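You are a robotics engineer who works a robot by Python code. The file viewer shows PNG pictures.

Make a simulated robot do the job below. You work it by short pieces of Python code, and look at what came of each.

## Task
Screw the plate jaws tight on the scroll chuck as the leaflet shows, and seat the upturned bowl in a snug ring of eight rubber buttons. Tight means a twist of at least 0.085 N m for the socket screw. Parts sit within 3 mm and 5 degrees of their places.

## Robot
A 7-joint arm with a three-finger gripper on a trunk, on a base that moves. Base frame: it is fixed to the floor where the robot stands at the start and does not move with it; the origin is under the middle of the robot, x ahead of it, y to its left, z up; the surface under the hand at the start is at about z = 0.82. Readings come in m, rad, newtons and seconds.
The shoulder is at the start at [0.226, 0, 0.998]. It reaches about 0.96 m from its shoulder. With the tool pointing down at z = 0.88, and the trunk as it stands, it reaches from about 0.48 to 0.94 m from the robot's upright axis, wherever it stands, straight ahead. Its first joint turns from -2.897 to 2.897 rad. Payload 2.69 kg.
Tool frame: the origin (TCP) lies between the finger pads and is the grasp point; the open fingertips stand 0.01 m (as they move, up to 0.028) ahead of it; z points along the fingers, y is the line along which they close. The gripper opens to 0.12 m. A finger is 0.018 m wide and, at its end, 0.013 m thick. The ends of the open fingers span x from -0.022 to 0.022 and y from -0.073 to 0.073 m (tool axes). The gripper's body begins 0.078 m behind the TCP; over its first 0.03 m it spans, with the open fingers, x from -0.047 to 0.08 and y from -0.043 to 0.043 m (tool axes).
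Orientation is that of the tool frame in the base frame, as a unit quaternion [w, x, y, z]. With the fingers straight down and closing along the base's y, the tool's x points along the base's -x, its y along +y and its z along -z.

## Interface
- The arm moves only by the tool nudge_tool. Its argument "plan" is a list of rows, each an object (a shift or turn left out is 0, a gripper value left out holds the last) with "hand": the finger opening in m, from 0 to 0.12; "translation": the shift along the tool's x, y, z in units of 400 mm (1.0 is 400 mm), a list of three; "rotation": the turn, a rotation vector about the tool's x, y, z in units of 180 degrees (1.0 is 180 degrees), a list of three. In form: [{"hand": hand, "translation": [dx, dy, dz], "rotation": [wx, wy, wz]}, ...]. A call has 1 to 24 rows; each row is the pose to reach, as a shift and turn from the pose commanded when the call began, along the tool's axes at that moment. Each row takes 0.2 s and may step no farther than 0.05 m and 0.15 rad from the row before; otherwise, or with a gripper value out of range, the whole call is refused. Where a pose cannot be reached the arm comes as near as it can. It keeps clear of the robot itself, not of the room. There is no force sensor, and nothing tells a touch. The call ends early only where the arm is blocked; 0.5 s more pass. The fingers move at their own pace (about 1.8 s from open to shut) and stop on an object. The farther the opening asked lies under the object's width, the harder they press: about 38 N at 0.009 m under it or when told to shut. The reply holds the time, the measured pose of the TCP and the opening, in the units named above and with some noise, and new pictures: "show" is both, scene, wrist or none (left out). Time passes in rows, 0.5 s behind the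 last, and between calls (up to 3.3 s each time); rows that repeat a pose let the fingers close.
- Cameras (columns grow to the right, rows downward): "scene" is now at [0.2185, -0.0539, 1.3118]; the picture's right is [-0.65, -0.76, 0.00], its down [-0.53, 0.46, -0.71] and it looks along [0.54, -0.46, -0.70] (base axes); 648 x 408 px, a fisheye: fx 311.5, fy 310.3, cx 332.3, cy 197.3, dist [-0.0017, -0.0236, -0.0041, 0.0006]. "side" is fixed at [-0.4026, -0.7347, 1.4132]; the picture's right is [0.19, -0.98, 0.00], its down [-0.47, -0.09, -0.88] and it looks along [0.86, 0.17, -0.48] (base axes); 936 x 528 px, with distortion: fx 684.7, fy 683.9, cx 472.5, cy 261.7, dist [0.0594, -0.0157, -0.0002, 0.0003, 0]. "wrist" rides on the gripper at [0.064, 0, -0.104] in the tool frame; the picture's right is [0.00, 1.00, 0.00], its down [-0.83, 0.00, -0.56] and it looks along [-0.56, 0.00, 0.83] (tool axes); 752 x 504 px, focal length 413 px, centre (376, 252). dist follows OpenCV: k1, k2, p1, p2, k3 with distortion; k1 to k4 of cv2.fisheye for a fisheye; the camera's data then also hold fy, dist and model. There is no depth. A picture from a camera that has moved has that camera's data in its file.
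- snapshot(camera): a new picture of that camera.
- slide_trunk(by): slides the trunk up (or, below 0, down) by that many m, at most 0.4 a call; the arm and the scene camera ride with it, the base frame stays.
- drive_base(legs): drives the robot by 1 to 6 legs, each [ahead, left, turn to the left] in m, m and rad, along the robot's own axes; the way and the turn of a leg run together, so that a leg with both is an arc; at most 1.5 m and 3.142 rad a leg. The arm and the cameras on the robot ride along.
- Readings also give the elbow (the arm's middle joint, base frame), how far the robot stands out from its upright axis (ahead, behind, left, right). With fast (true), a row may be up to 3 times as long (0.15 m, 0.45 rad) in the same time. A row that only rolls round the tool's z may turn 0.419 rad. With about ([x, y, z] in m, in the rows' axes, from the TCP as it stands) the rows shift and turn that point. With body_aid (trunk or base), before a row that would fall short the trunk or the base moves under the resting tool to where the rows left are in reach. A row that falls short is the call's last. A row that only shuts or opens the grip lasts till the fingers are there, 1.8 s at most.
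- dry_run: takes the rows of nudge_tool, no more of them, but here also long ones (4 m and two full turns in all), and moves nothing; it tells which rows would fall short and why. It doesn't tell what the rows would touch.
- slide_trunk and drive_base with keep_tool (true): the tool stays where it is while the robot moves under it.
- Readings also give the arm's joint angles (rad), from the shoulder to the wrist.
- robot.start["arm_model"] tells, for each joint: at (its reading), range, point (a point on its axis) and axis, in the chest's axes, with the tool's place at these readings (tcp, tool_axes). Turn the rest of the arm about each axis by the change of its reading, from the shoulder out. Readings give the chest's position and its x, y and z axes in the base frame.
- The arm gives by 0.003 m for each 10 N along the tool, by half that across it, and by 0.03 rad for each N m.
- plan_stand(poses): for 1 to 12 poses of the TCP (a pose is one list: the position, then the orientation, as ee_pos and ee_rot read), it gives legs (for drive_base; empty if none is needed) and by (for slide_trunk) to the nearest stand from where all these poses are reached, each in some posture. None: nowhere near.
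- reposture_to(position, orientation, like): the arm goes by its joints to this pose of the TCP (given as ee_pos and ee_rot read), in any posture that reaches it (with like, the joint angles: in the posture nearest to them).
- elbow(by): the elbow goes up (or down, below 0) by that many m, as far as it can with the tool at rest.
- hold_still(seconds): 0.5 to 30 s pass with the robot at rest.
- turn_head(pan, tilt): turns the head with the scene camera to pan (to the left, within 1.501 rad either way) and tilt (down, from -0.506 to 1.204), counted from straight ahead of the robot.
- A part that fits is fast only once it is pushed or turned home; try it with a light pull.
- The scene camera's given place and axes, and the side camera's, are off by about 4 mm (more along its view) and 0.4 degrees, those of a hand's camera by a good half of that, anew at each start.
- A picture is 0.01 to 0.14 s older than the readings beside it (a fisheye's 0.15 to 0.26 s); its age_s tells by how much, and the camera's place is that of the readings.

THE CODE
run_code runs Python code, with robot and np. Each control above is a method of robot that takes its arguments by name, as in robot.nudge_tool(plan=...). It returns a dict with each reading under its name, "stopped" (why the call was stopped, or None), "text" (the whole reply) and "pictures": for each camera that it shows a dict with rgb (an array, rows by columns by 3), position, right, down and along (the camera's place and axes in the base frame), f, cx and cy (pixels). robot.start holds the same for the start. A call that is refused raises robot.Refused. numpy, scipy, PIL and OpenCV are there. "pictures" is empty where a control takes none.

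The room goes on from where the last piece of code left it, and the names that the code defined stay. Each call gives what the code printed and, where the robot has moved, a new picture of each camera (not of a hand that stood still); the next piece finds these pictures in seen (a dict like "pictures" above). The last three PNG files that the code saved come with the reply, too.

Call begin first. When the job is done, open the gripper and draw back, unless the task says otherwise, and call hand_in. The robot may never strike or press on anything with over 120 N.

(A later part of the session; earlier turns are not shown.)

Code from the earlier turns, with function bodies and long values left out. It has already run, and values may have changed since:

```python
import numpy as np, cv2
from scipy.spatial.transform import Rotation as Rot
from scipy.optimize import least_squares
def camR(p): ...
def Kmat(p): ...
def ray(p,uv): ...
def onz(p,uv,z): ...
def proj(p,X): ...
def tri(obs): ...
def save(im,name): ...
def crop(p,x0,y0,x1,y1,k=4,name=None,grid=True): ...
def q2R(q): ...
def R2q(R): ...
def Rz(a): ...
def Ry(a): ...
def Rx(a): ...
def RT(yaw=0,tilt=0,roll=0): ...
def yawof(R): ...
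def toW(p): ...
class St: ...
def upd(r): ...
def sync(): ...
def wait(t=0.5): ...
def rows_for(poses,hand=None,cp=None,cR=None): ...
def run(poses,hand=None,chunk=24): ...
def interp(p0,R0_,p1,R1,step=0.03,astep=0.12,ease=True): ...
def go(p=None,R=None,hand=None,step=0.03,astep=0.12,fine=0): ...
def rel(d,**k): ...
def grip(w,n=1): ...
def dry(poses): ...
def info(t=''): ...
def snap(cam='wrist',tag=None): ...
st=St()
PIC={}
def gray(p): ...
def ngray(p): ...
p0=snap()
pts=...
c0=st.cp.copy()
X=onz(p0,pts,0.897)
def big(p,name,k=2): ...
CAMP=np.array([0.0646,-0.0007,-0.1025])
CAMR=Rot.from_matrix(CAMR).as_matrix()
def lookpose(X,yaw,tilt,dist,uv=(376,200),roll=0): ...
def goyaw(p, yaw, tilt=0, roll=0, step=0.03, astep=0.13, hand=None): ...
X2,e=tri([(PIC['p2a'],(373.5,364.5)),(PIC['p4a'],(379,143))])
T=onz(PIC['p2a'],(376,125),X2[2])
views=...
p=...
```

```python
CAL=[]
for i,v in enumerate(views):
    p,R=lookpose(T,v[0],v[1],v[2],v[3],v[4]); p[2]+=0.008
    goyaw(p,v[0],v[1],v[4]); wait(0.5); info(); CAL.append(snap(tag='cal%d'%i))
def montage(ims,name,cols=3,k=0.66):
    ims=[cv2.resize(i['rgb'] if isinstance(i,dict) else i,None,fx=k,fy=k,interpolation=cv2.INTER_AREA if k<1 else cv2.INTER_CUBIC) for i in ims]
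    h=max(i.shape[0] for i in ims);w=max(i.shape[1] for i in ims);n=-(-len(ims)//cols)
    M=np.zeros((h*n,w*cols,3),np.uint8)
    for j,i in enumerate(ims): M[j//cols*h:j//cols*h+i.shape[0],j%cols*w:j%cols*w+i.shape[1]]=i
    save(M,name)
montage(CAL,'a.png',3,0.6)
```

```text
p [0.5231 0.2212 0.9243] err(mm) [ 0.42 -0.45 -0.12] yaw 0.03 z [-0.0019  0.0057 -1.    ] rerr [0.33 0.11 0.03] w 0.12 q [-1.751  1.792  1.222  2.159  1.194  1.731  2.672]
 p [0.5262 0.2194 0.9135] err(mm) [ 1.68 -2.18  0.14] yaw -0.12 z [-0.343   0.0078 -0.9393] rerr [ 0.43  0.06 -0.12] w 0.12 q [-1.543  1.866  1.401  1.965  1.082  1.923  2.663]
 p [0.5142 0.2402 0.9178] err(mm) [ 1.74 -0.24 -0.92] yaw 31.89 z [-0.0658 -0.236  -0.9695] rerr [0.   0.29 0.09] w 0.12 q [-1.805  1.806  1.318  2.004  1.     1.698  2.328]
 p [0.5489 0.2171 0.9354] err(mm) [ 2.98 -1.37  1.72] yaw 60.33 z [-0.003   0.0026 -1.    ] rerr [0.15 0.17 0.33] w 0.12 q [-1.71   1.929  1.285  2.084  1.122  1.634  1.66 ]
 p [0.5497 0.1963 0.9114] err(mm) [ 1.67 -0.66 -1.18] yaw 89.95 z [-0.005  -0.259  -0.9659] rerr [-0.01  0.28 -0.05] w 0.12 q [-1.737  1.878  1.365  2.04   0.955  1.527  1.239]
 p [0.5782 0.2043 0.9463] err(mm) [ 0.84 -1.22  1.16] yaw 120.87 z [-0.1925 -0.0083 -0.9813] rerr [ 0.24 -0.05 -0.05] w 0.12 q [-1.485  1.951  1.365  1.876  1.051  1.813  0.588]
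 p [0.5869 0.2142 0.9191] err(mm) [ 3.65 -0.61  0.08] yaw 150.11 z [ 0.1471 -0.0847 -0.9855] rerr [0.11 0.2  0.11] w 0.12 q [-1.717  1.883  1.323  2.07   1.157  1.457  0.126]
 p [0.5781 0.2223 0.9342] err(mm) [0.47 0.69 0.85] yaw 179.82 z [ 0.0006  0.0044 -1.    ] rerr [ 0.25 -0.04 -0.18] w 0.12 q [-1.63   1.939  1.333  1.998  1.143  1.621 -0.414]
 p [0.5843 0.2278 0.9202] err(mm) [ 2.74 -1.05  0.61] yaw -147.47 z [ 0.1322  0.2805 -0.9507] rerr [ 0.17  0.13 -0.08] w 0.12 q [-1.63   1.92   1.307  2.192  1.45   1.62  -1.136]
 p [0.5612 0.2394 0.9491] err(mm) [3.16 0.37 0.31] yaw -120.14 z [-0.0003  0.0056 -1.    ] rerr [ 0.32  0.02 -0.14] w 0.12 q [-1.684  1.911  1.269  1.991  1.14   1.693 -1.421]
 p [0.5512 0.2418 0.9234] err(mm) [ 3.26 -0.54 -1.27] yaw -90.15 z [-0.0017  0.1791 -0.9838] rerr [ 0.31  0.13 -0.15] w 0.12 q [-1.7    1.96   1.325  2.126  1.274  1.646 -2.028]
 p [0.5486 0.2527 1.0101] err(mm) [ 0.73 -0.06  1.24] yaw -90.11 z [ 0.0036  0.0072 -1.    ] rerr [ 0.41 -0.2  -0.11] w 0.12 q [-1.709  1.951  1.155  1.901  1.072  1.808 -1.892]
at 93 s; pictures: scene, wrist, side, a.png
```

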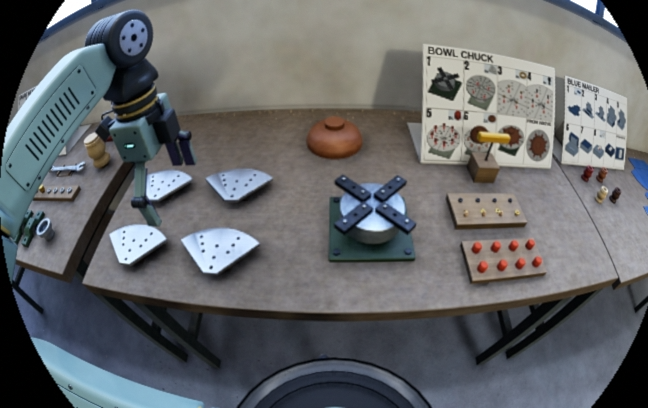

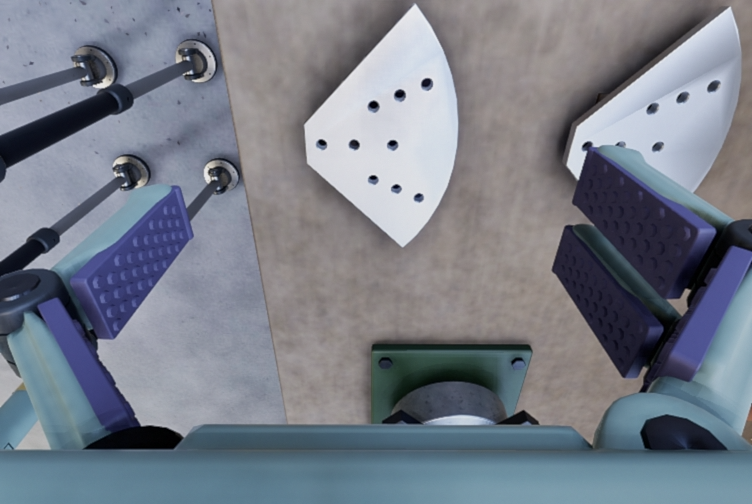

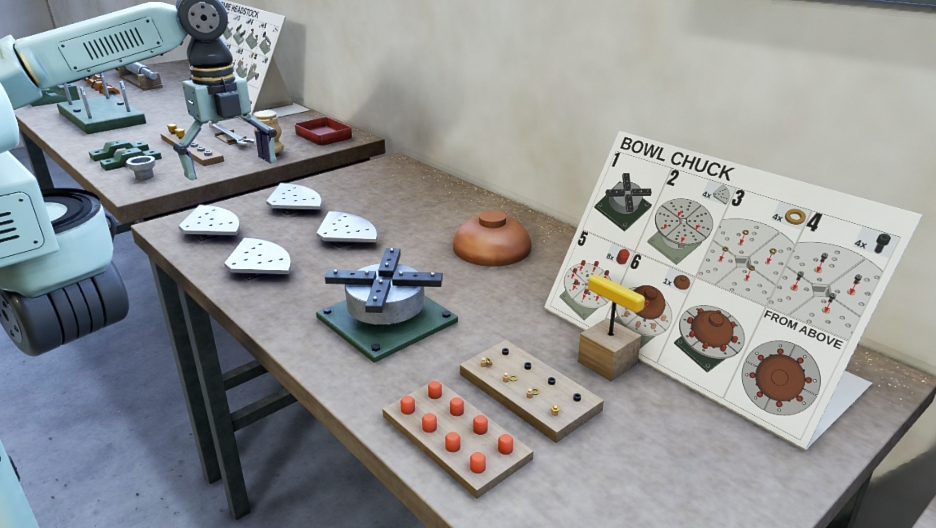

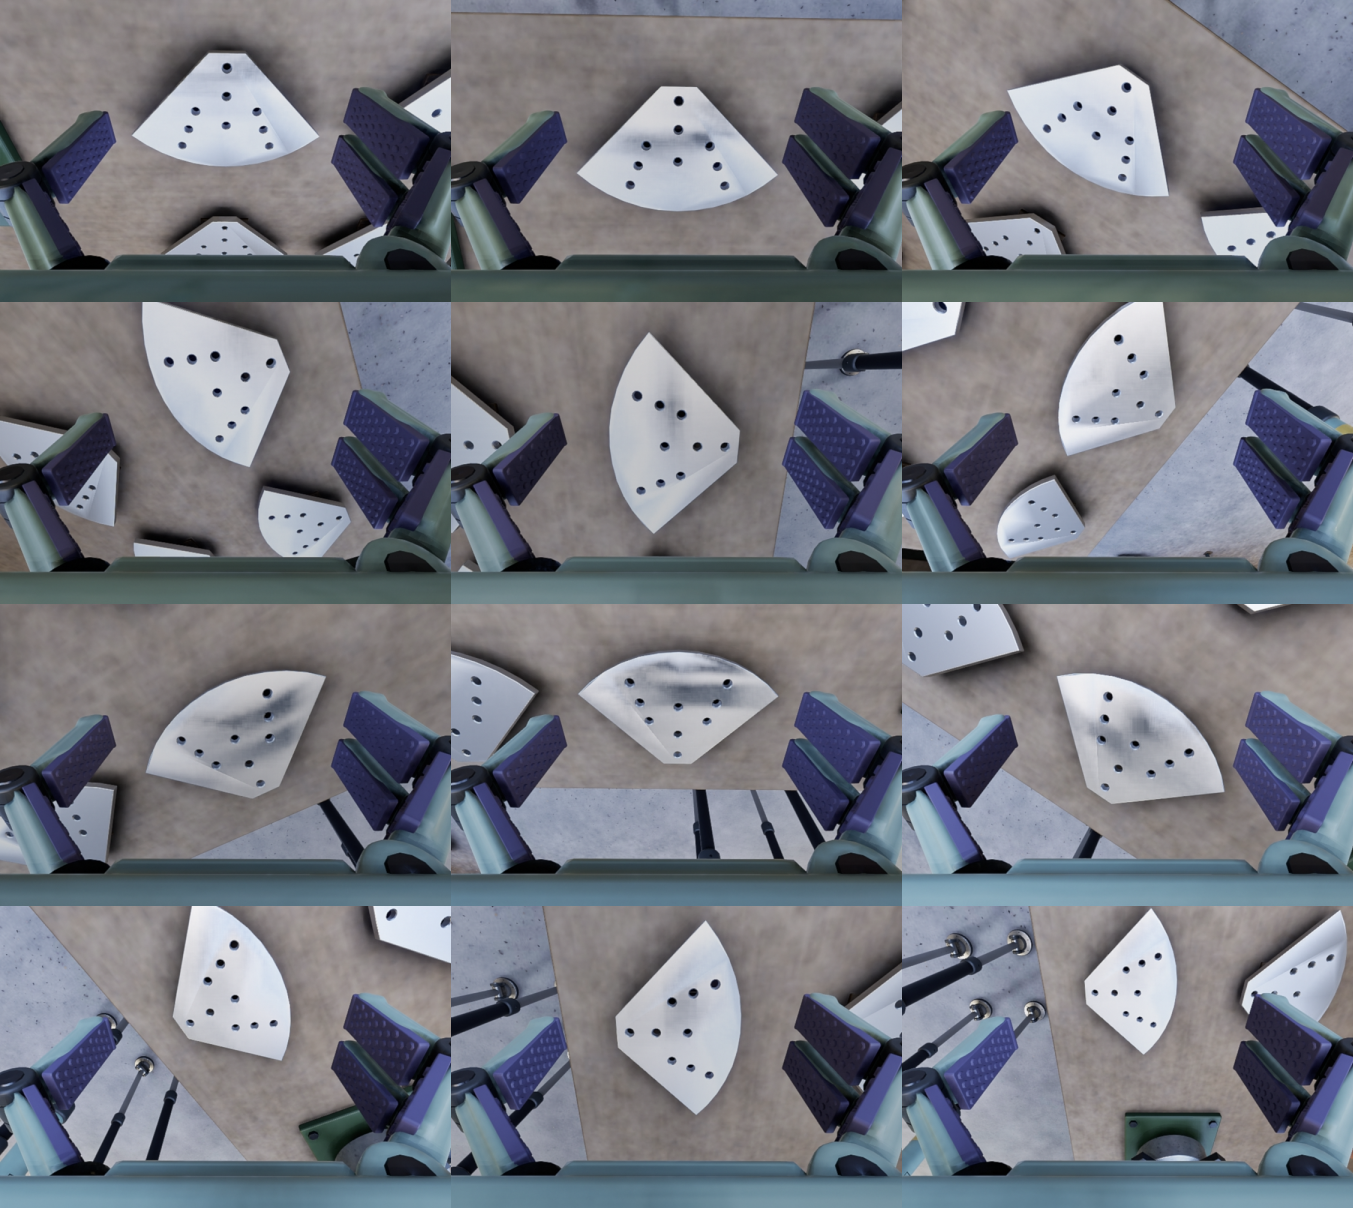

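```python
lib3 = r'''
from scipy.ndimage import map_coordinates, gaussian_filter
def gimg(p):
    if 'g' not in p: p['g']=p['rgb'].astype(np.float32).mean(2)
    return p['g']
def samp(g,uv): return map_coordinates(g,[uv[...,1],uv[...,0]],order=1,mode='nearest')
def fitcirc(P,r=None,c0=None,s=0.0001):
    c0=P.mean(0) if c0 is None else c0
    if r is None:
        f=lambda x:np.linalg.norm(P-x[:2],axis=1)-x[2]; x0=np.r_[c0,np.linalg.norm(P-c0,axis=1).mean()]
    else:
        f=lambda x:np.linalg.norm(P-x[:2],axis=1)-r; x0=c0
    o=least_squares(f,x0,loss='cauchy',f_scale=s,x_scale=1e-3)
    return o.x[:2],(o.x[2] if r is None else r),np.median(abs(o.fun))
def circle_find(p,X,r,search=0.003,sign=1,g=None,E=None,fixr=True,ang=None,w=0.0008,cap=None):
    # circle of radius r near X in the plane with axes E (default level); sign=+1: darker inside
    g=gimg(p) if g is None else g; X=np.array(X,float); E=np.eye(3)[:2] if E is None else np.array(E)
    a=np.linspace(0,2*np.pi,40,endpoint=False) if ang is None else np.radians(ang); D=np.c_[np.cos(a),np.sin(a)]
    s=np.arange(-search,search+1e-9,0.00025); G=np.stack(np.meshgrid(s,s),-1).reshape(-1,2)
    def val(c,rr): 
        Q=X+(c[:,None,:]+rr*D[None])@E
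        return samp(g,proj(p,Q.reshape(-1,3))).reshape(len(c),-1)
    d=sign*(val(G,r+0.0005)-val(G,r-0.0005))
    sc=(np.sign(d)*np.sqrt(abs(d))).mean(1); c=G[np.argmax(sc)]
    for it in range(2):
        rs=r+np.linspace(-w,w,33)
        Q=X+(c+rs[:,None,None]*D[None])@E
        V=samp(g,proj(p,Q.reshape(-1,3))).reshape(len(rs),-1)
        dV=sign*gaussian_filter(V,(3,0),order=(1,0),mode='nearest')
        k=np.argmax(dV,0); ok=(k>0)&(k<len(rs)-1)&(dV.max(0)>0.25*np.median(dV.max(0)))
        if ok.sum()<8: return None,0,0,0
        P=c+rs[k][ok,None]*D[ok]
        c,rr,e=fitcirc(P,r if fixr else None,c)
    return X+c@E,rr,e,sc.max()
def ortho(p,c,half,z,res=0.0002,yaw=0):
    # view from above: bench ahead (turned by yaw) is up
    n=int(2*half/res); s=(np.arange(n)-n/2+.5)*res
    A,B=np.meshgrid(s,s); L=np.stack([-B,-A,0*A],-1).reshape(-1,3)@Rz(yaw).T+[c[0],c[1],z]
    uv=proj(p,L).astype(np.float32).reshape(n,n,2)
    return cv2.remap(p['rgb'],uv[...,0],uv[...,1],cv2.INTER_CUBIC)
def overlay(p,curves,box=None,k=3,name=None,col=(0,255,0),pts=None):
    box=(0,0,p['rgb'].shape[1],p['rgb'].shape[0]) if box is None else [int(round(v)) for v in box]
    box=[max(box[0],0),max(box[1],0),box[2],box[3]]
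    c=crop(p,*box,k=k)
    for C in curves:
        uv=(proj(p,np.array(C))-box[:2]+.5)*k-.5
        cv2.polylines(c,[np.round(uv*16).astype(np.int32)],False,col,1,cv2.LINE_AA,4)
    if pts is not None:
        for uv in (proj(p,np.array(pts).reshape(-1,3))-box[:2]+.5)*k-.5:
            cv2.drawMarker(c,(int(round(uv[0])),int(round(uv[1]))),(255,0,0),cv2.MARKER_CROSS,9,1)
    if name: save(c,name)
    return c
def circ(X,r,E=None):
    a=np.linspace(0,2*np.pi,49); E=np.eye(3)[:2] if E is None else np.array(E)
    return np.array(X)+r*np.c_[np.cos(a),np.sin(a)]@E
'''
open('lib3.py','w').write(lib3); exec(lib3)
print('feet',onz(CAL[-1],[(95,67),(195,62),(130,173),(220,176)],0))
h0=np.array([(753,62),(752,171),(751,287),(645,229),(619,300),(595,368),(858,231),(883,302),(905,370)])/2-.25
H=onz(PIC['p2a'],h0,0.840);print(H)
ims=[]
for p in CAL:
    ims.append(ortho(p,T+[0.005,0,0],0.08,0.840,0.0004))
montage(ims,'a.png',4,0.9)
```

```text
feet [[-0.1527  0.1337  0.    ]
 [ 0.0994  0.1455  0.    ]
 [-0.1571 -0.1471  0.    ]
 [ 0.099  -0.156   0.    ]]
[[0.5085 0.2217 0.84  ]
 [0.5305 0.2215 0.84  ]
 [0.5564 0.2213 0.84  ]
 [0.5432 0.1964 0.84  ]
 [0.5596 0.1893 0.84  ]
 [0.5763 0.1823 0.84  ]
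 [0.5435 0.2464 0.84  ]
 [0.56   0.2534 0.84  ]
 [0.5768 0.26   0.84  ]]
at 93 s; pictures: a.png
```

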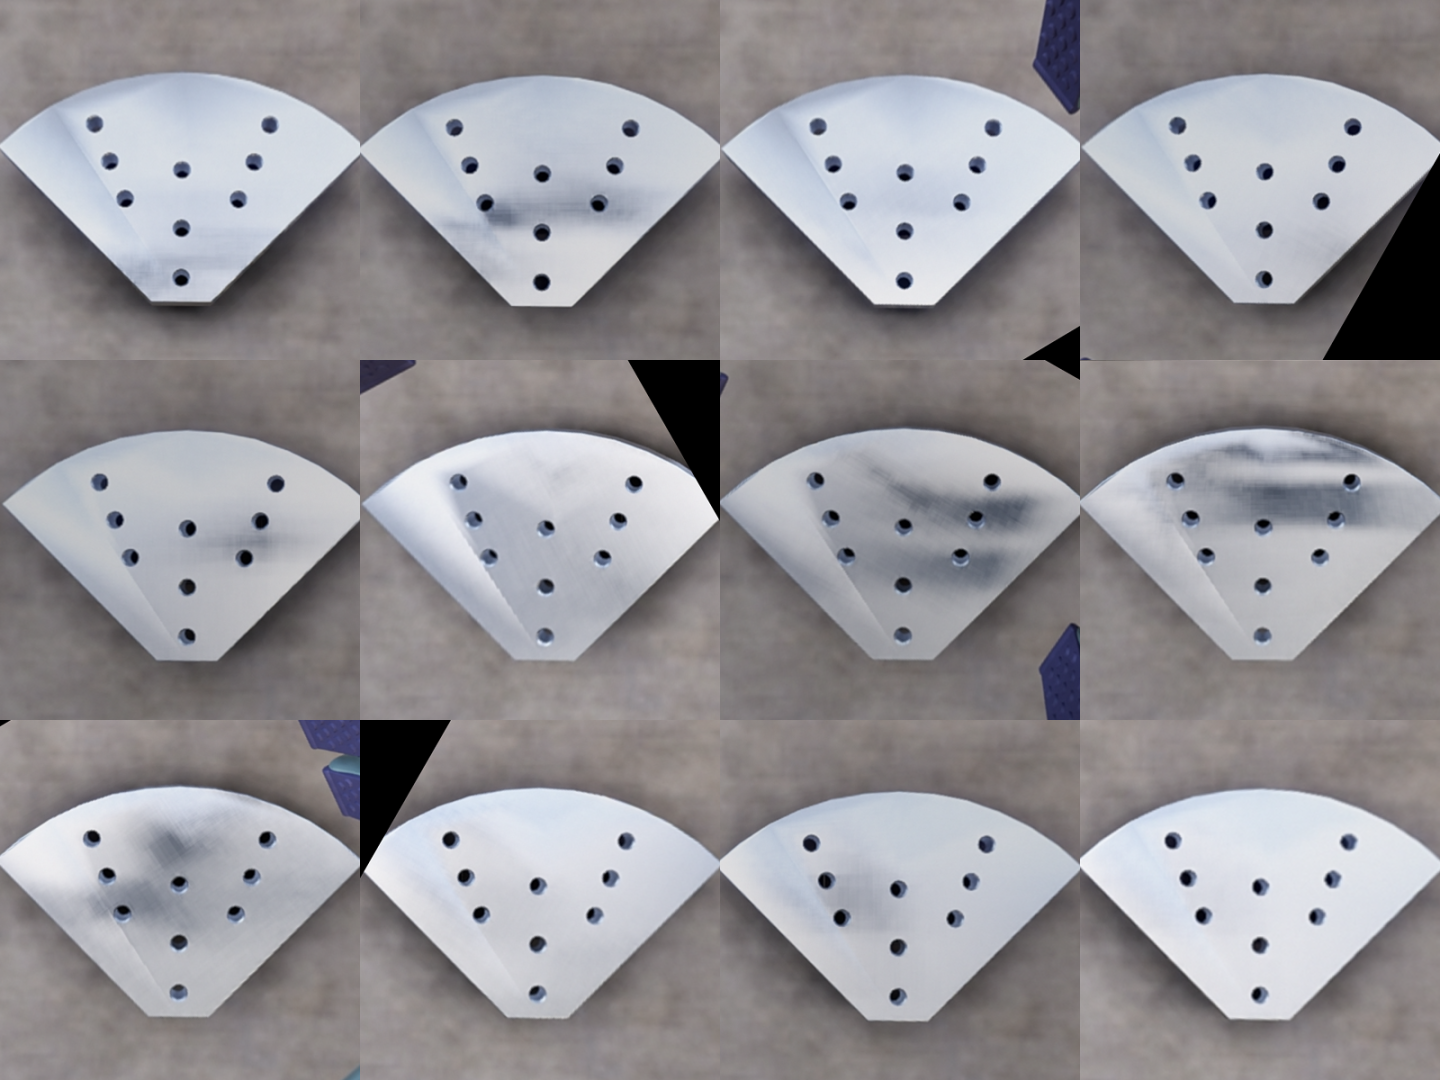

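```python
OBS=[]
for p in CAL:
    o=[];rr=[]
    for h in H:
        c,r,e,sc=circle_find(p,h,0.0036,search=0.004,fixr=False)
        o.append(proj(p,c)); rr.append(r*1e3)
    OBS.append(np.array(o)); print(np.round(rr,2))
# given mount in the tool frame (mean)
allp=[q for q in PIC.values() if q['cam']=='wrist']
GP=np.mean([q['tR'].T@(q['position']-q['tp']) for q in allp],0)
GR=Rot.from_matrix([camR(q)@q['tR'] for q in allp]).mean().as_matrix()
print(GP,np.std([q['tR'].T@(q['position']-q['tp']) for q in allp],0),GR)
print(np.degrees(np.std([Rot.from_matrix(camR(q)@q['tR']@GR.T).as_rotvec() for q in allp],0)))
def orth(M): return Rot.from_matrix(M).as_matrix()
def mkcam(p,pos,Rc):
    q={k:v for k,v in p.items()}; q['position']=pos; q['right'],q['down'],q['along']=Rc; return q
def rv(x): return Rot.from_rotvec(x).as_matrix()
n=len(CAL)
def res(x,fs=False):
    dt=x[:3];dr=x[3:6];L=np.c_[x[7:25].reshape(9,2),np.full(9,x[6])];out=[]
    for i,p in enumerate(CAL):
        e=x[25+6*i:31+6*i]; Rc=orth(camR(p))@rv(e[3:]).T
        q=mkcam(p,p['position']+e[:3]+Rc.T@dt,rv(dr)@Rc)
        out+=[(proj(q,L)-OBS[i]).ravel()/0.25,e[:3]/0.0007,e[3:]/0.001]
    return np.concatenate(out)
x0=np.r_[np.zeros(6),0.84,H[:,:2].ravel(),np.zeros(6*n)]
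o=least_squares(res,x0,loss='soft_l1',x_scale=1e-3)
x=o.x;cov=np.linalg.inv(o.jac.T@o.jac);sd_=np.sqrt(np.diag(cov))
print('dt',x[:3]*1e3,sd_[:3]*1e3,'dr',np.degrees(x[3:6]),np.degrees(sd_[3:6]),'z',x[6],sd_[6])
print(x[7:25].reshape(9,2)); E=x[25:].reshape(n,6);print(np.round(E*1e3,2))
print([np.round(np.std(o.fun[24*i:24*i+18])*.25,2) for i in range(n)])
print('cam in tool',GP+GR.T@x[:3]); print(rv(x[3:6])@GR)
```

```text
[3.82 3.77 3.75 3.73 3.8  3.7  3.76 3.74 3.71]
[3.8  3.83 3.78 3.73 3.82 3.78 3.81 3.79 3.8 ]
[3.73 3.78 3.74 3.78 3.8  3.72 3.76 3.72 3.73]
[3.81 3.7  3.74 3.76 3.77 3.8  3.75 3.75 3.83]
[3.68 3.58 3.79 3.64 3.59 3.77 3.81 3.79 3.81]
[3.29 3.36 3.34 3.29 3.41 3.81 3.48 3.46 3.53]
[3.36 3.34 3.36 3.32 3.27 3.44 3.51 3.35 3.64]
[3.29 3.34 3.47 3.31 3.29 3.36 3.42 3.37 3.53]
[3.32 3.36 3.36 3.32 3.3  3.84 3.38 3.42 3.81]
[3.35 3.33 3.78 3.75 3.73 3.7  3.71 3.77 3.76]
[3.79 3.6  3.74 3.79 3.77 3.73 3.77 3.73 3.77]
[3.6  3.58 3.67 3.65 3.56 3.53 3.64 3.73 3.73]
[ 0.0643 -0.0006 -0.1025] [0.0016 0.0011 0.0006] [[ 0.0046  1.      0.0004]
 [-0.8311  0.004  -0.5561]
 [-0.5561  0.0022  0.8311]]
[0.0738 0.0857 0.1043]
dt [-1.3143  2.3101 -2.7478] [0.7682 0.8291 1.9346] dr [ 0.2038 -0.3097  0.1538] [0.1264 0.249  0.4721] z 0.8435465898805363 0.001664640521178664
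[[0.5101 0.2206]
 [0.5321 0.2205]
 [0.5581 0.2204]
 [0.545  0.1952]
 [0.5616 0.1883]
 [0.5782 0.1813]
 [0.5451 0.2458]
 [0.5618 0.2527]
 [0.5784 0.2595]]
[[-0.7  -0.07  0.12  0.09  0.27 -0.29]
 [ 0.27  0.09 -0.74 -0.   -0.04 -0.34]
 [ 0.14 -0.07  0.68 -0.16 -0.1   0.06]
 [ 0.44 -0.05  0.2   0.11 -0.2  -0.05]
 [-0.26  0.19 -0.25 -0.05  0.07 -0.18]
 [-0.25  0.33  0.07  0.23  0.32  1.25]
 [ 0.31 -0.45 -0.6  -0.21 -0.08 -0.07]
 [ 0.14 -0.   -0.67 -0.01 -0.26 -0.04]
 [-0.06 -0.08  0.72 -0.01  0.33  0.17]
 [-0.13 -0.79  0.21 -0.19  0.28  0.11]
 [ 0.5   0.2   0.32  0.07 -0.19 -0.06]
 [-0.57  0.51 -0.18  0.24  0.25 -0.13]]
[np.float64(0.08), np.float64(0.1), np.float64(0.1), np.float64(0.05), np.float64(0.17), np.float64(0.33), np.float64(0.19), np.float64(0.17), np.float64(0.26), np.float64(0.26), np.float64(0.14), np.float64(0.08)]
cam in tool [ 0.0639 -0.0019 -0.1061]
[[ 0.0098  0.9999 -0.0026]
 [-0.8291  0.0067 -0.5591]
 [-0.559   0.0076  0.8291]]
at 93 s; pictures: none, as the robot has not moved
```

```python
def res2(x): return np.r_[res(x),x[:3]/0.0022,x[3:6]/np.radians(0.22)]
o=least_squares(res2,x,loss='soft_l1',x_scale=1e-3);x=o.x;sd_=np.sqrt(np.diag(np.linalg.inv(o.jac.T@o.jac)))
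print('dt',x[:3]*1e3,sd_[:3]*1e3,'dr',np.degrees(x[3:6]),np.degrees(sd_[3:6]),'z',x[6],sd_[6])
DT=x[:3].copy();DR=x[3:6].copy();E=x[25:].reshape(n,6)
for i,(p,v) in enumerate(zip(CAL,views)):
    cp,cR=lookpose(T,v[0],v[1],v[2],v[3],v[4]); cp[2]+=0.008
    Rc=orth(camR(p)); Rt=Rc.T@GR; tp=p['position']+E[i,:3]-Rt@GP
    print(np.round((tp-cp)*1e3,2),'tool',np.round(cR.T@(tp-cp)*1e3,2),np.round((p['tp']-tp)*1e3,2),np.round(np.degrees(Rot.from_matrix(Rt@cR.T).as_rotvec()),2),np.round(np.degrees(Rot.from_matrix(p['tR']@Rt.T).as_rotvec()),2))
```

```text
dt [-0.887   2.0708 -1.4813] [0.4998 0.7658 1.6376] dr [ 0.1671 -0.1763 -0.0303] [0.1161 0.1344 0.1941] z 0.8429140054821583 0.0016063129408240477
[-0.43 -1.49  0.48] tool [ 0.43 -1.49 -0.48] [ 0.86  1.04 -0.6 ] [0.31 0.14 0.02] [ 0.02 -0.03  0.02]
[ 1.09 -2.11  0.2 ] tool [-0.95 -2.11 -0.56] [ 0.6  -0.06 -0.06] [ 0.39 -0.01  0.15] [ 0.05  0.08 -0.27]
[ 0.7  -0.48 -0.16] tool [-0.39 -0.74  0.23] [ 1.04  0.24 -0.76] [0.06 0.33 0.07] [-0.06 -0.03  0.02]
[ 1.25 -1.97  0.81] tool [ 1.08 -2.07 -0.81] [1.73 0.6  0.91] [0.08 0.17 0.17] [0.07 0.01 0.16]
[ 0.19 -1.01 -0.26] tool [ 0.9  -0.19  0.52] [ 1.49  0.35 -0.92] [ 0.03  0.33 -0.13] [-0.04 -0.04  0.08]
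[-1.13 -1.42  1.37] tool [ 0.54  1.91 -1.11] [ 1.97  0.19 -0.21] [ 0.15  0.1  -0.06] [ 0.09 -0.15  0.02]
[ 0.26 -0.87 -0.04] tool [0.65 0.62 0.15] [3.38 0.26 0.12] [-0.11  0.05  0.19] [ 0.22  0.15 -0.08]
[-0.8  -1.11  0.28] tool [-0.8   1.11 -0.28] [1.27 1.8  0.57] [ 0.3  -0.01 -0.12] [-0.05 -0.03 -0.06]
[ 0.35 -2.69  0.19] tool [-0.96  2.39 -0.88] [2.39 1.64 0.42] [ 0.25  0.09 -0.08] [-0.08  0.03 -0.01]
[ 1.55 -1.03  0.48] tool [-0.12  1.86 -0.48] [ 1.61  1.4  -0.16] [ 0.24  0.02 -0.13] [ 0.08  0.   -0.01]
[ 1.73 -2.02 -1.33] tool [-2.22  1.73  0.95] [1.53 1.48 0.06] [ 0.29  0.11 -0.14] [ 0.02  0.02 -0.01]
[-0.47 -1.55  0.78] tool [-1.55 -0.47 -0.78] [1.2  1.49 0.46] [ 0.48 -0.02 -0.2 ] [-0.07 -0.19  0.08]
at 93 s; pictures: none, as the robot has not moved
```

```python
A=[];b=[];b2=[]
for i,(p,v) in enumerate(zip(CAL,views)):
    cp,cR=lookpose(T,v[0],v[1],v[2],v[3],v[4]); cp[2]+=0.008
    Rt=orth(camR(p)).T@GR
    A.append(np.c_[Rt[:,:2],np.eye(3)]); pos=p['position']+E[i,:3]-Rt[:,2]*GP[2]
    b.append(pos-p['tp']); b2.append(pos-cp)
A=np.vstack(A)
for bb in (b,b2):
    s_=np.linalg.lstsq(A,np.concatenate(bb),rcond=None)[0];print(s_*1e3,np.std(A@s_-np.concatenate(bb))*1e3)
FING={}
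goyaw([0.55,0.24,1.0],270,0)
for w in (0.12,0.10,0.08,0.06,0.04,0.025,0.015,0.008,0.0):
    grip(w); wait(0.5); FING[w]=snap(); FING[w]['side']=snap('side'); print(w,st.w)
montage(list(FING.values()),'a.png',3,0.66)
montage([crop(f['side'],160,70,300,200,3.5) for f in FING.values()],'b.png',3,1)
```

```text
[63.6468 -0.2809 -1.5589 -0.8808  0.0917] 0.4791336740357585
[63.9495 -0.3797  0.3744 -1.4847  0.2749] 0.6863872740032467
0.12 0.12
0.1 0.1
0.08 0.0801
0.06 0.06
0.04 0.04
0.025 0.0251
0.015 0.0148
0.008 0.0077
0.0 0.0
at 104 s; pictures: scene, wrist, side, a.png, b.png
```

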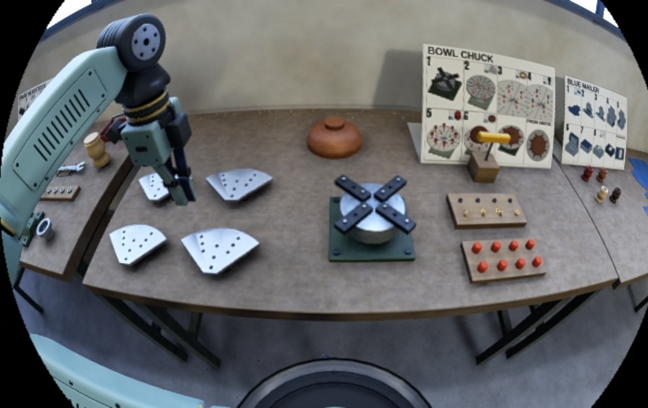

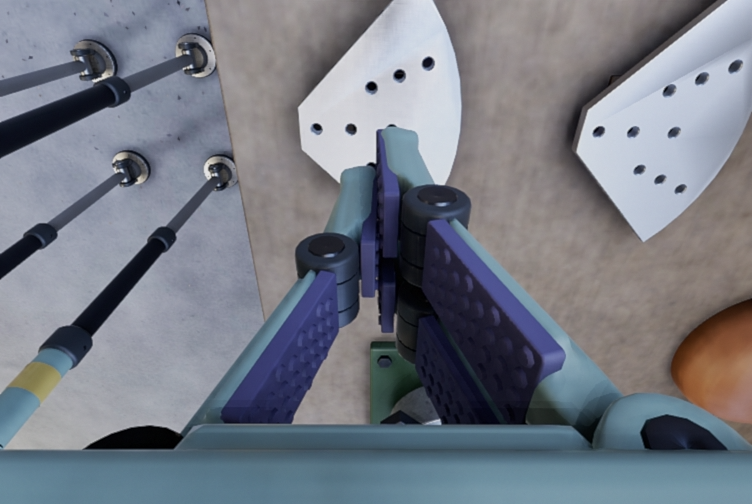

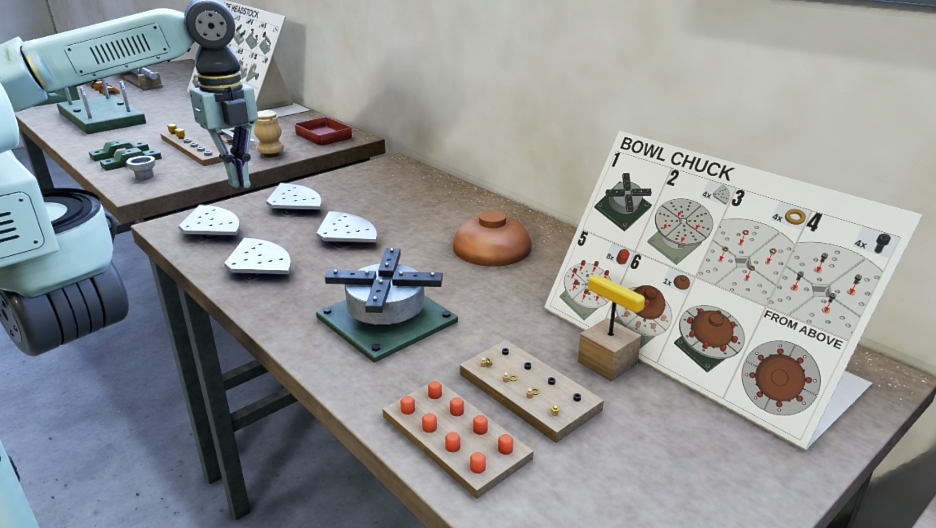

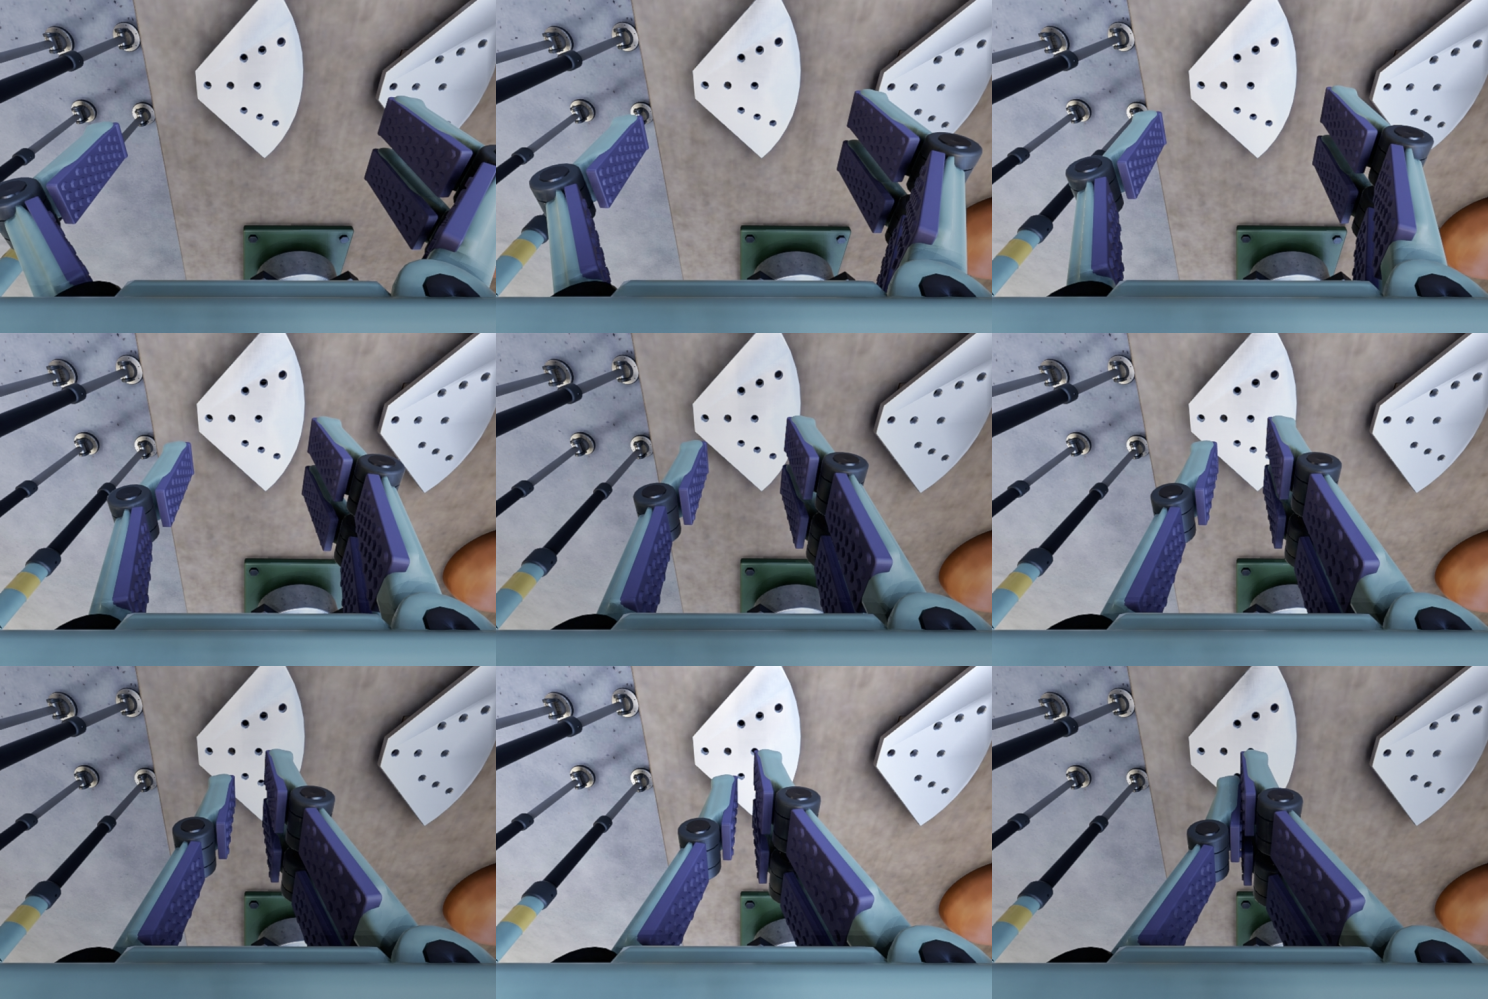

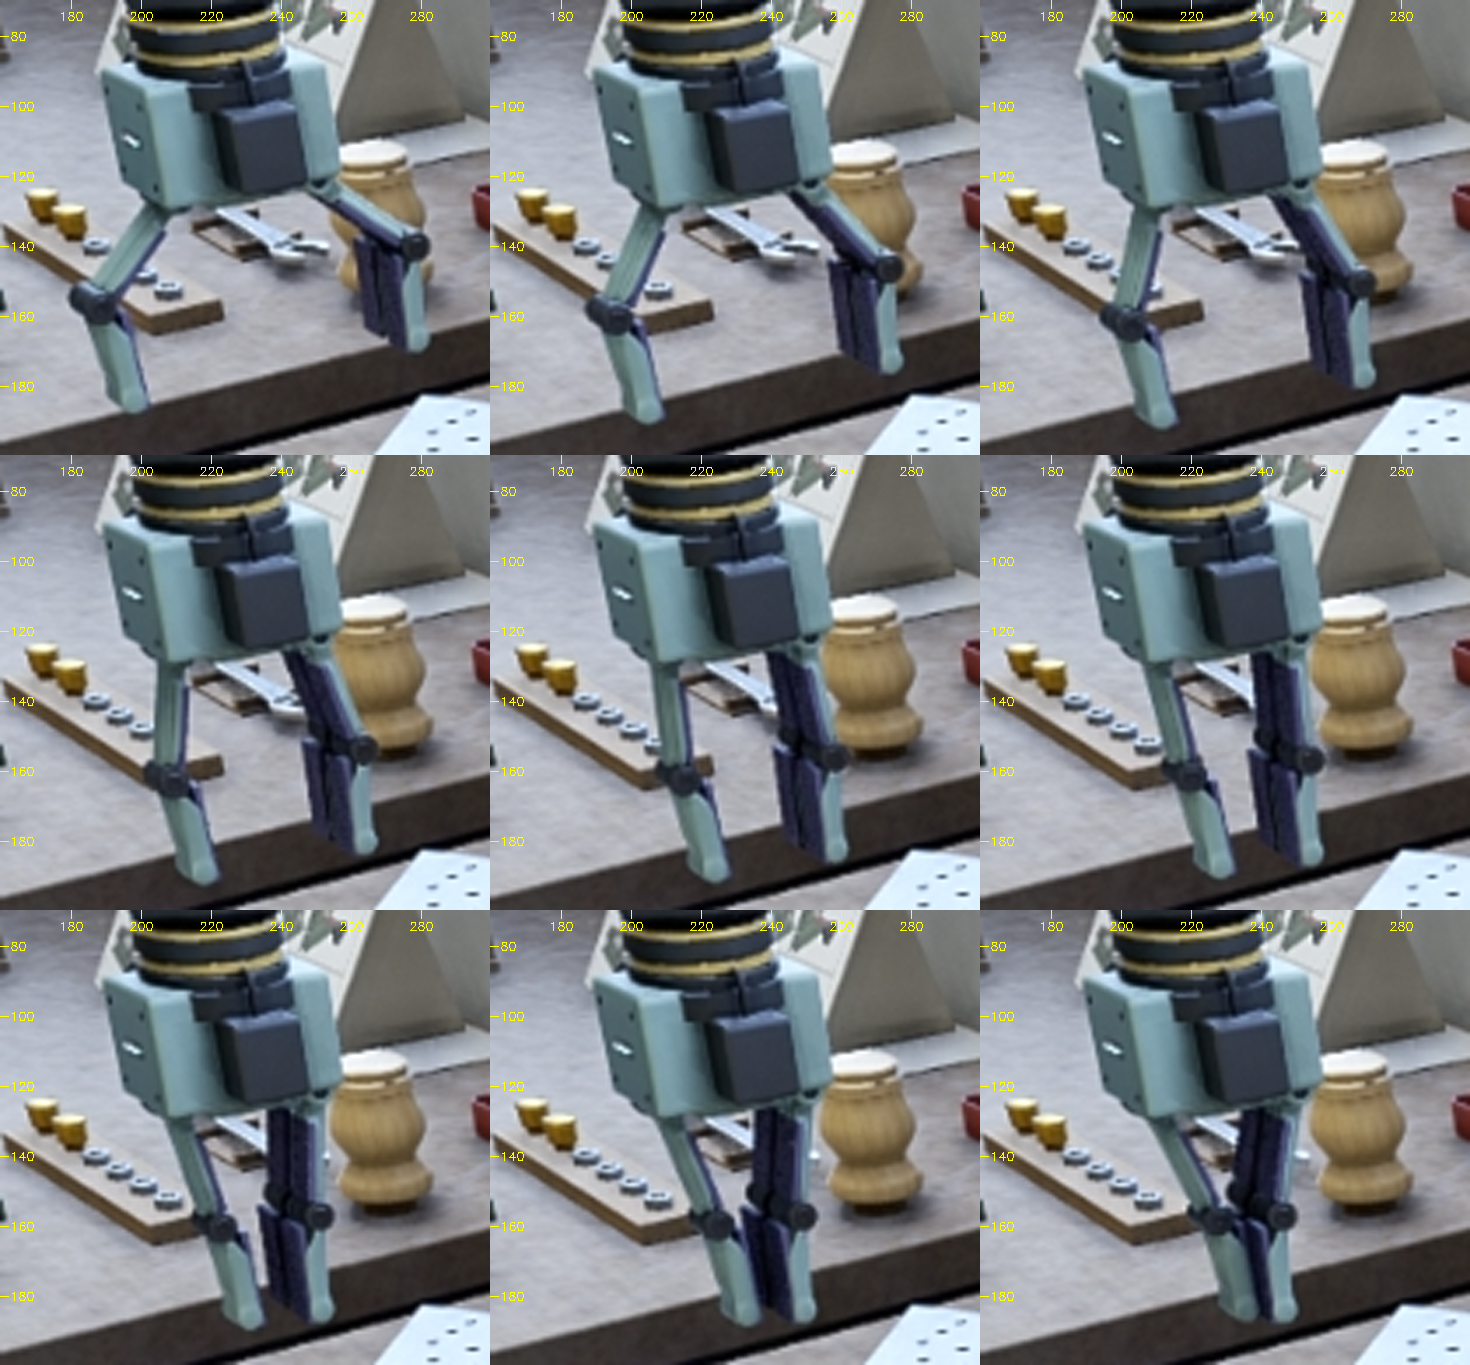

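```python
GP=np.array([0.0638,-0.0003,-0.1026])
def fixcam(p):
    if 'gpos' not in p: p['gpos']=p['position'].copy(); p['gR']=orth(camR(p))
    Rc=p['gR']; p['position']=p['gpos']+Rc.T@DT; p['right'],p['down'],p['along']=rv(DR)@Rc
    p['TR']=Rc.T@GR; p['TP']=p['gpos']-p['TR']@GP
    return p
def toolcam(p): return mkcam(p,GP+GR.T@DT,rv(DR)@GR)
_snap0=snap
def snap(cam='wrist',tag=None):
    p=_snap0(cam,tag); p['cp']=st.cp.copy(); p['cR']=st.cR.copy()
    return fixcam(p) if cam=='wrist' else p
for q in PIC.values():
    if q['cam']=='wrist': fixcam(q)
print(toolcam(p)['position'])
montage([crop(FING[0.12],130,130,230,300,6),crop(FING[0.12],530,130,630,300,6)],'a.png',2,1)
montage([crop(FING[0.04],270,110,350,270,6),crop(FING[0.04],420,110,500,270,6)],'b.png',2,1)
montage([crop(FING[0.08],210,110,290,270,6),crop(FING[0.08],470,110,550,270,6)],'c.png',2,1)
```

```text
[ 0.0629 -0.0012 -0.105 ]
at 104 s; pictures: a.png, b.png, c.png
```

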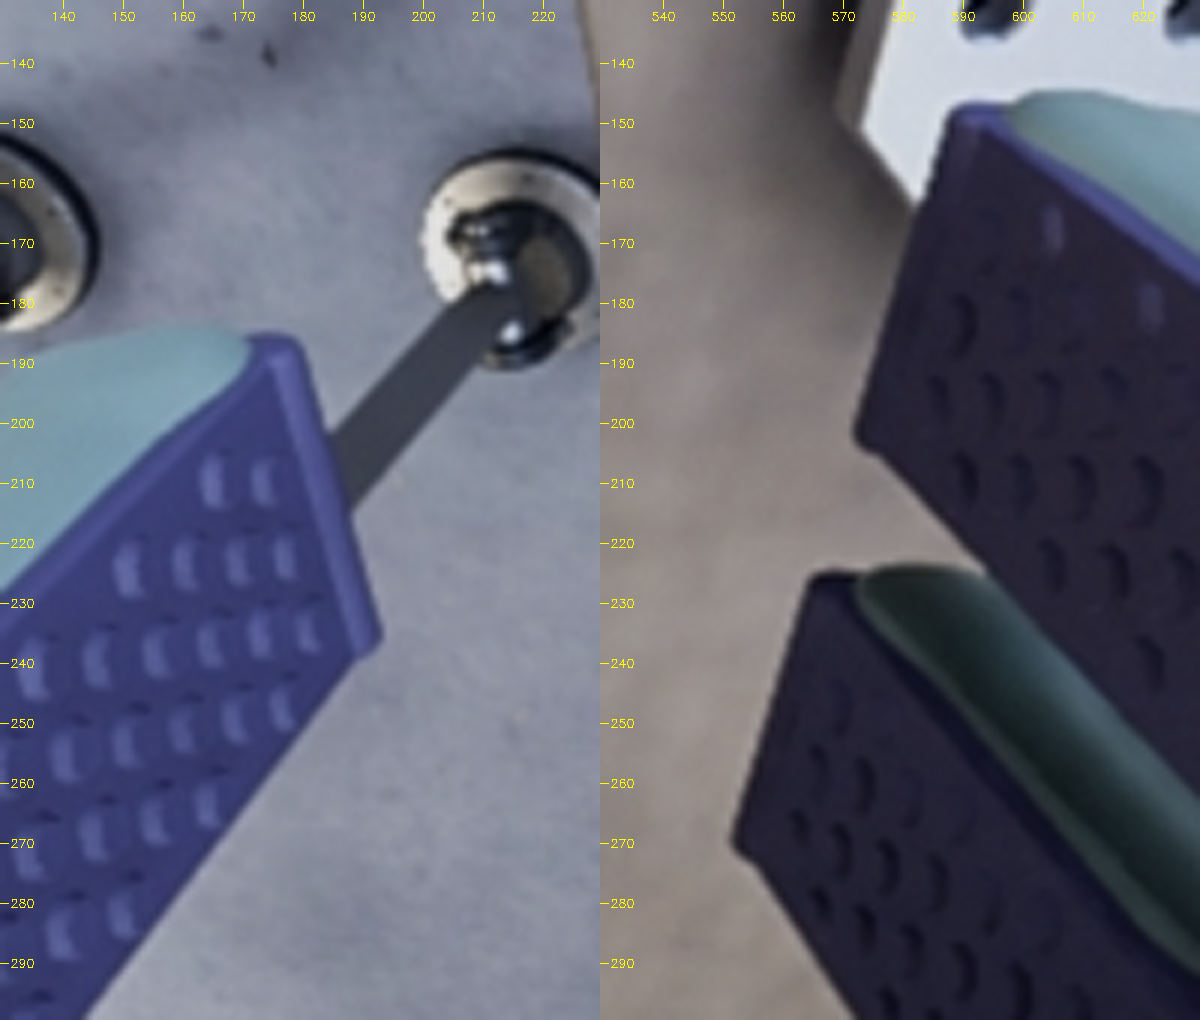

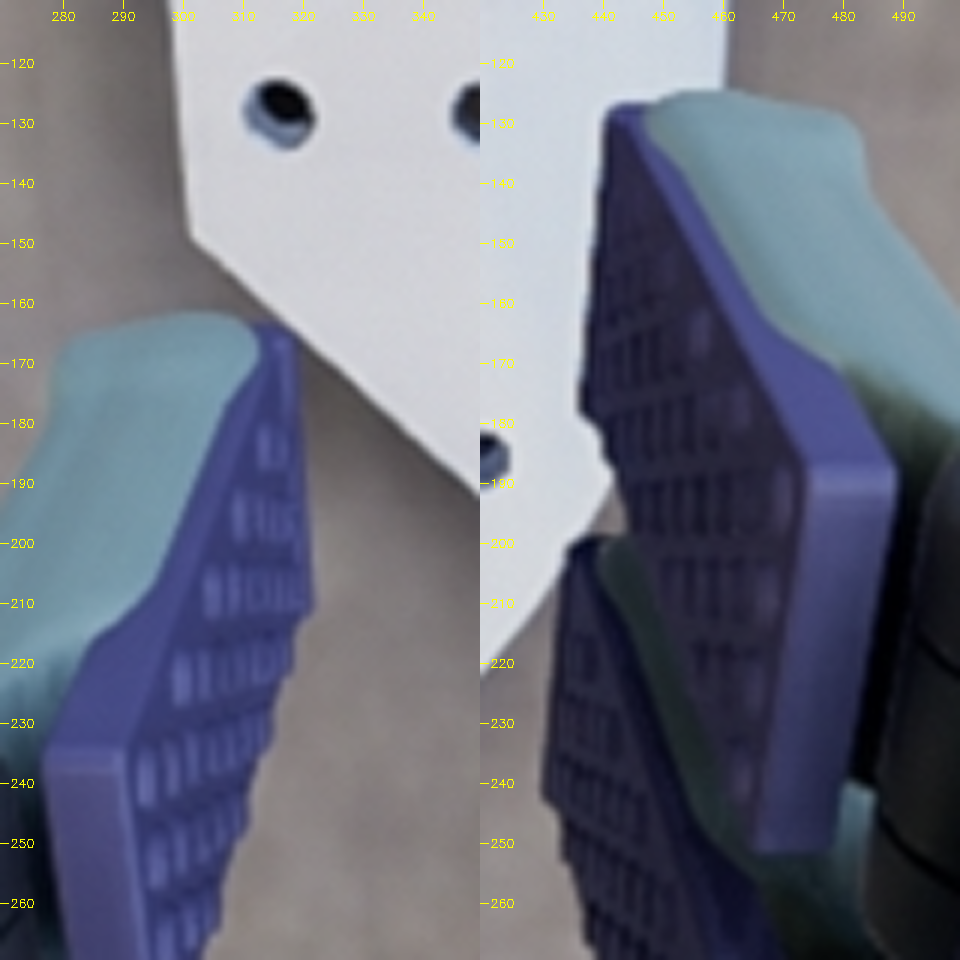

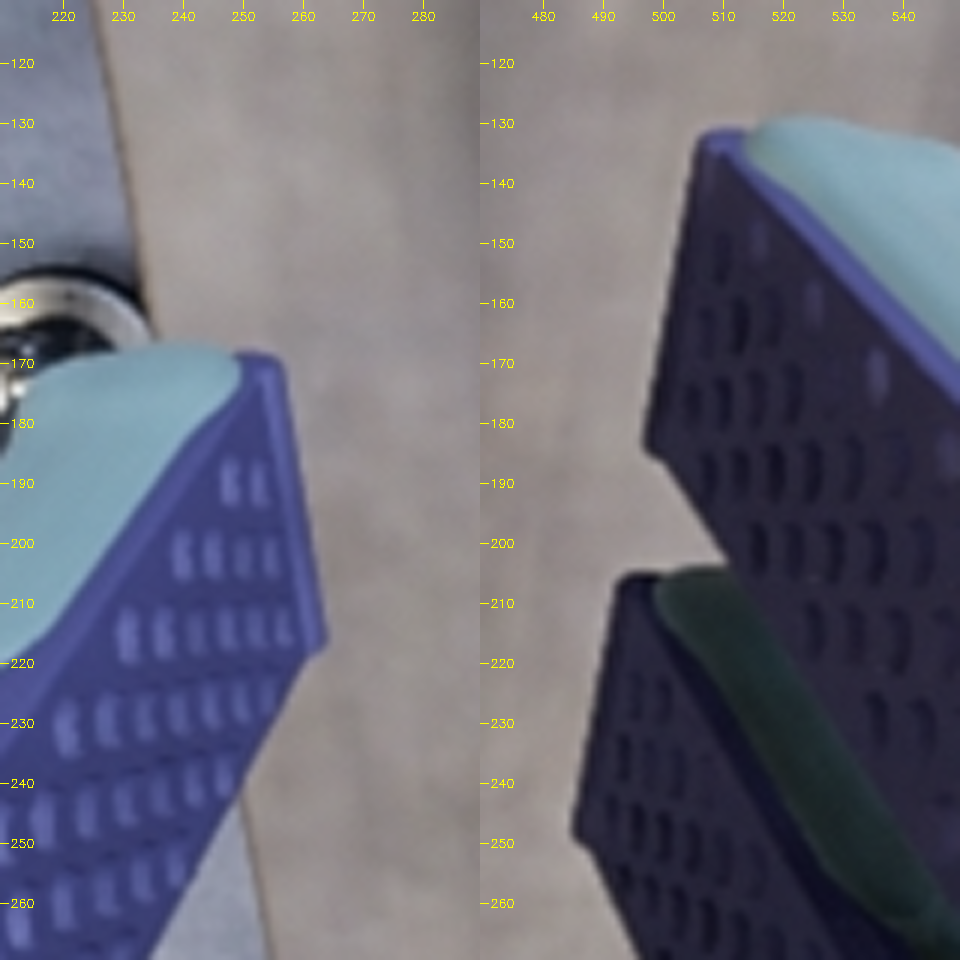

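```python
FO={0.12:[(179.5,185),(193.5,237),(588,146),(571,203.5),(564,224.5),(551,271)],
0.08:[(256.5,168),(264.3,217.5),(506,131),(496.3,185),(492.3,204.5),(484.5,249)],
0.04:[(318.3,163),(322,212),(440.3,126.5),(435.8,179),(434,199.5),(429.7,243)]}
def padpts(w,z,a=0.009,s=0.013,off=0):
    y=w/2+off
    return np.array([[a,-y,z],[-a,-y,z],[s+a,y,z],[s-a,y,z],[-s+a,y,z],[-s-a,y,z]])
tc=toolcam(FING[0.12])
for w,uv in FO.items():
    d=ray(tc,uv); yy=np.array([-1,-1,1,1,1,1])*w/2
    print(w,np.round((tc['position']+d*((yy-tc['position'][1])/d[:,1])[:,None])*1e3,1).tolist())
def resF(dt,dr,y):
    q=mkcam(tc,GP+GR.T@dt,rv(dr)@GR)
    return np.concatenate([(proj(q,padpts(w,y[i],y[3],y[4],y[5]))-uv).ravel()/0.5 for i,(w,uv) in enumerate(FO.items())]+[[(y[0]-0.010)/0.0005,(y[4]-0.013)/0.0005,y[5]/0.0005]])
def res3(z): return np.r_[res2(z[6:]),resF(z[6:9],z[9:12],z[:6])]
o=least_squares(res3,np.r_[0.01,0.024,0.028,0.009,0.013,0,x],loss='soft_l1',x_scale=1e-3);z=o.x;sd_=np.sqrt(np.diag(np.linalg.inv(o.jac.T@o.jac)))
print(z[:6]*1e3,sd_[:6]*1e3);print('dt',z[6:9]*1e3,sd_[6:9]*1e3,'dr',np.degrees(z[9:12]),np.degrees(sd_[9:12]),'z',z[12],sd_[12])
print(np.round(o.fun[-39:]*.5,1))
```

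```text
0.12 [[9.7, -60.0, 10.0], [-8.6, -60.0, 9.5], [22.5, 60.0, 9.8], [4.2, 60.0, 9.6], [-3.6, 60.0, 10.0], [-21.8, 60.0, 9.4]]
0.08 [[9.6, -40.0, 23.6], [-8.8, -40.0, 23.1], [22.5, 40.0, 23.0], [4.2, 40.0, 22.9], [-3.4, 40.0, 23.3], [-21.7, 40.0, 22.9]]
0.04 [[10.0, -20.0, 27.2], [-8.7, -20.0, 27.1], [22.5, 20.0, 27.2], [4.7, 20.0, 26.4], [-3.0, 20.0, 26.2], [-21.6, 20.0, 26.7]]
[11.0393 24.6516 28.8241  9.2235 12.9979  0.1525] [1.0746 1.0947 1.1151 0.0572 0.072  0.1247]
dt [-0.7095  2.1894 -0.4809] [0.2593 0.6517 0.9322] dr [-0.0472 -0.1165  0.081 ] [0.1069 0.0945 0.0532] z 0.8478795195478163 0.0014787667445794624
[-0.1  0.2  0.4  0.   0.1 -0.  -0.2  0.2  0.5  0.2 -0.4 -0.1 -0.2  0.2 -0.  -0.3  0.  -0.3 -0.2 -0.1  0.2  0.3 -0.1  0.  -0.   0.8 -0.1 -0.   0.3 -0.2 -0.2
  0.5 -0.2 -0.4 -0.  -0.3  1.  -0.   0.2]
at 104 s; pictures: none, as the robot has not moved
```

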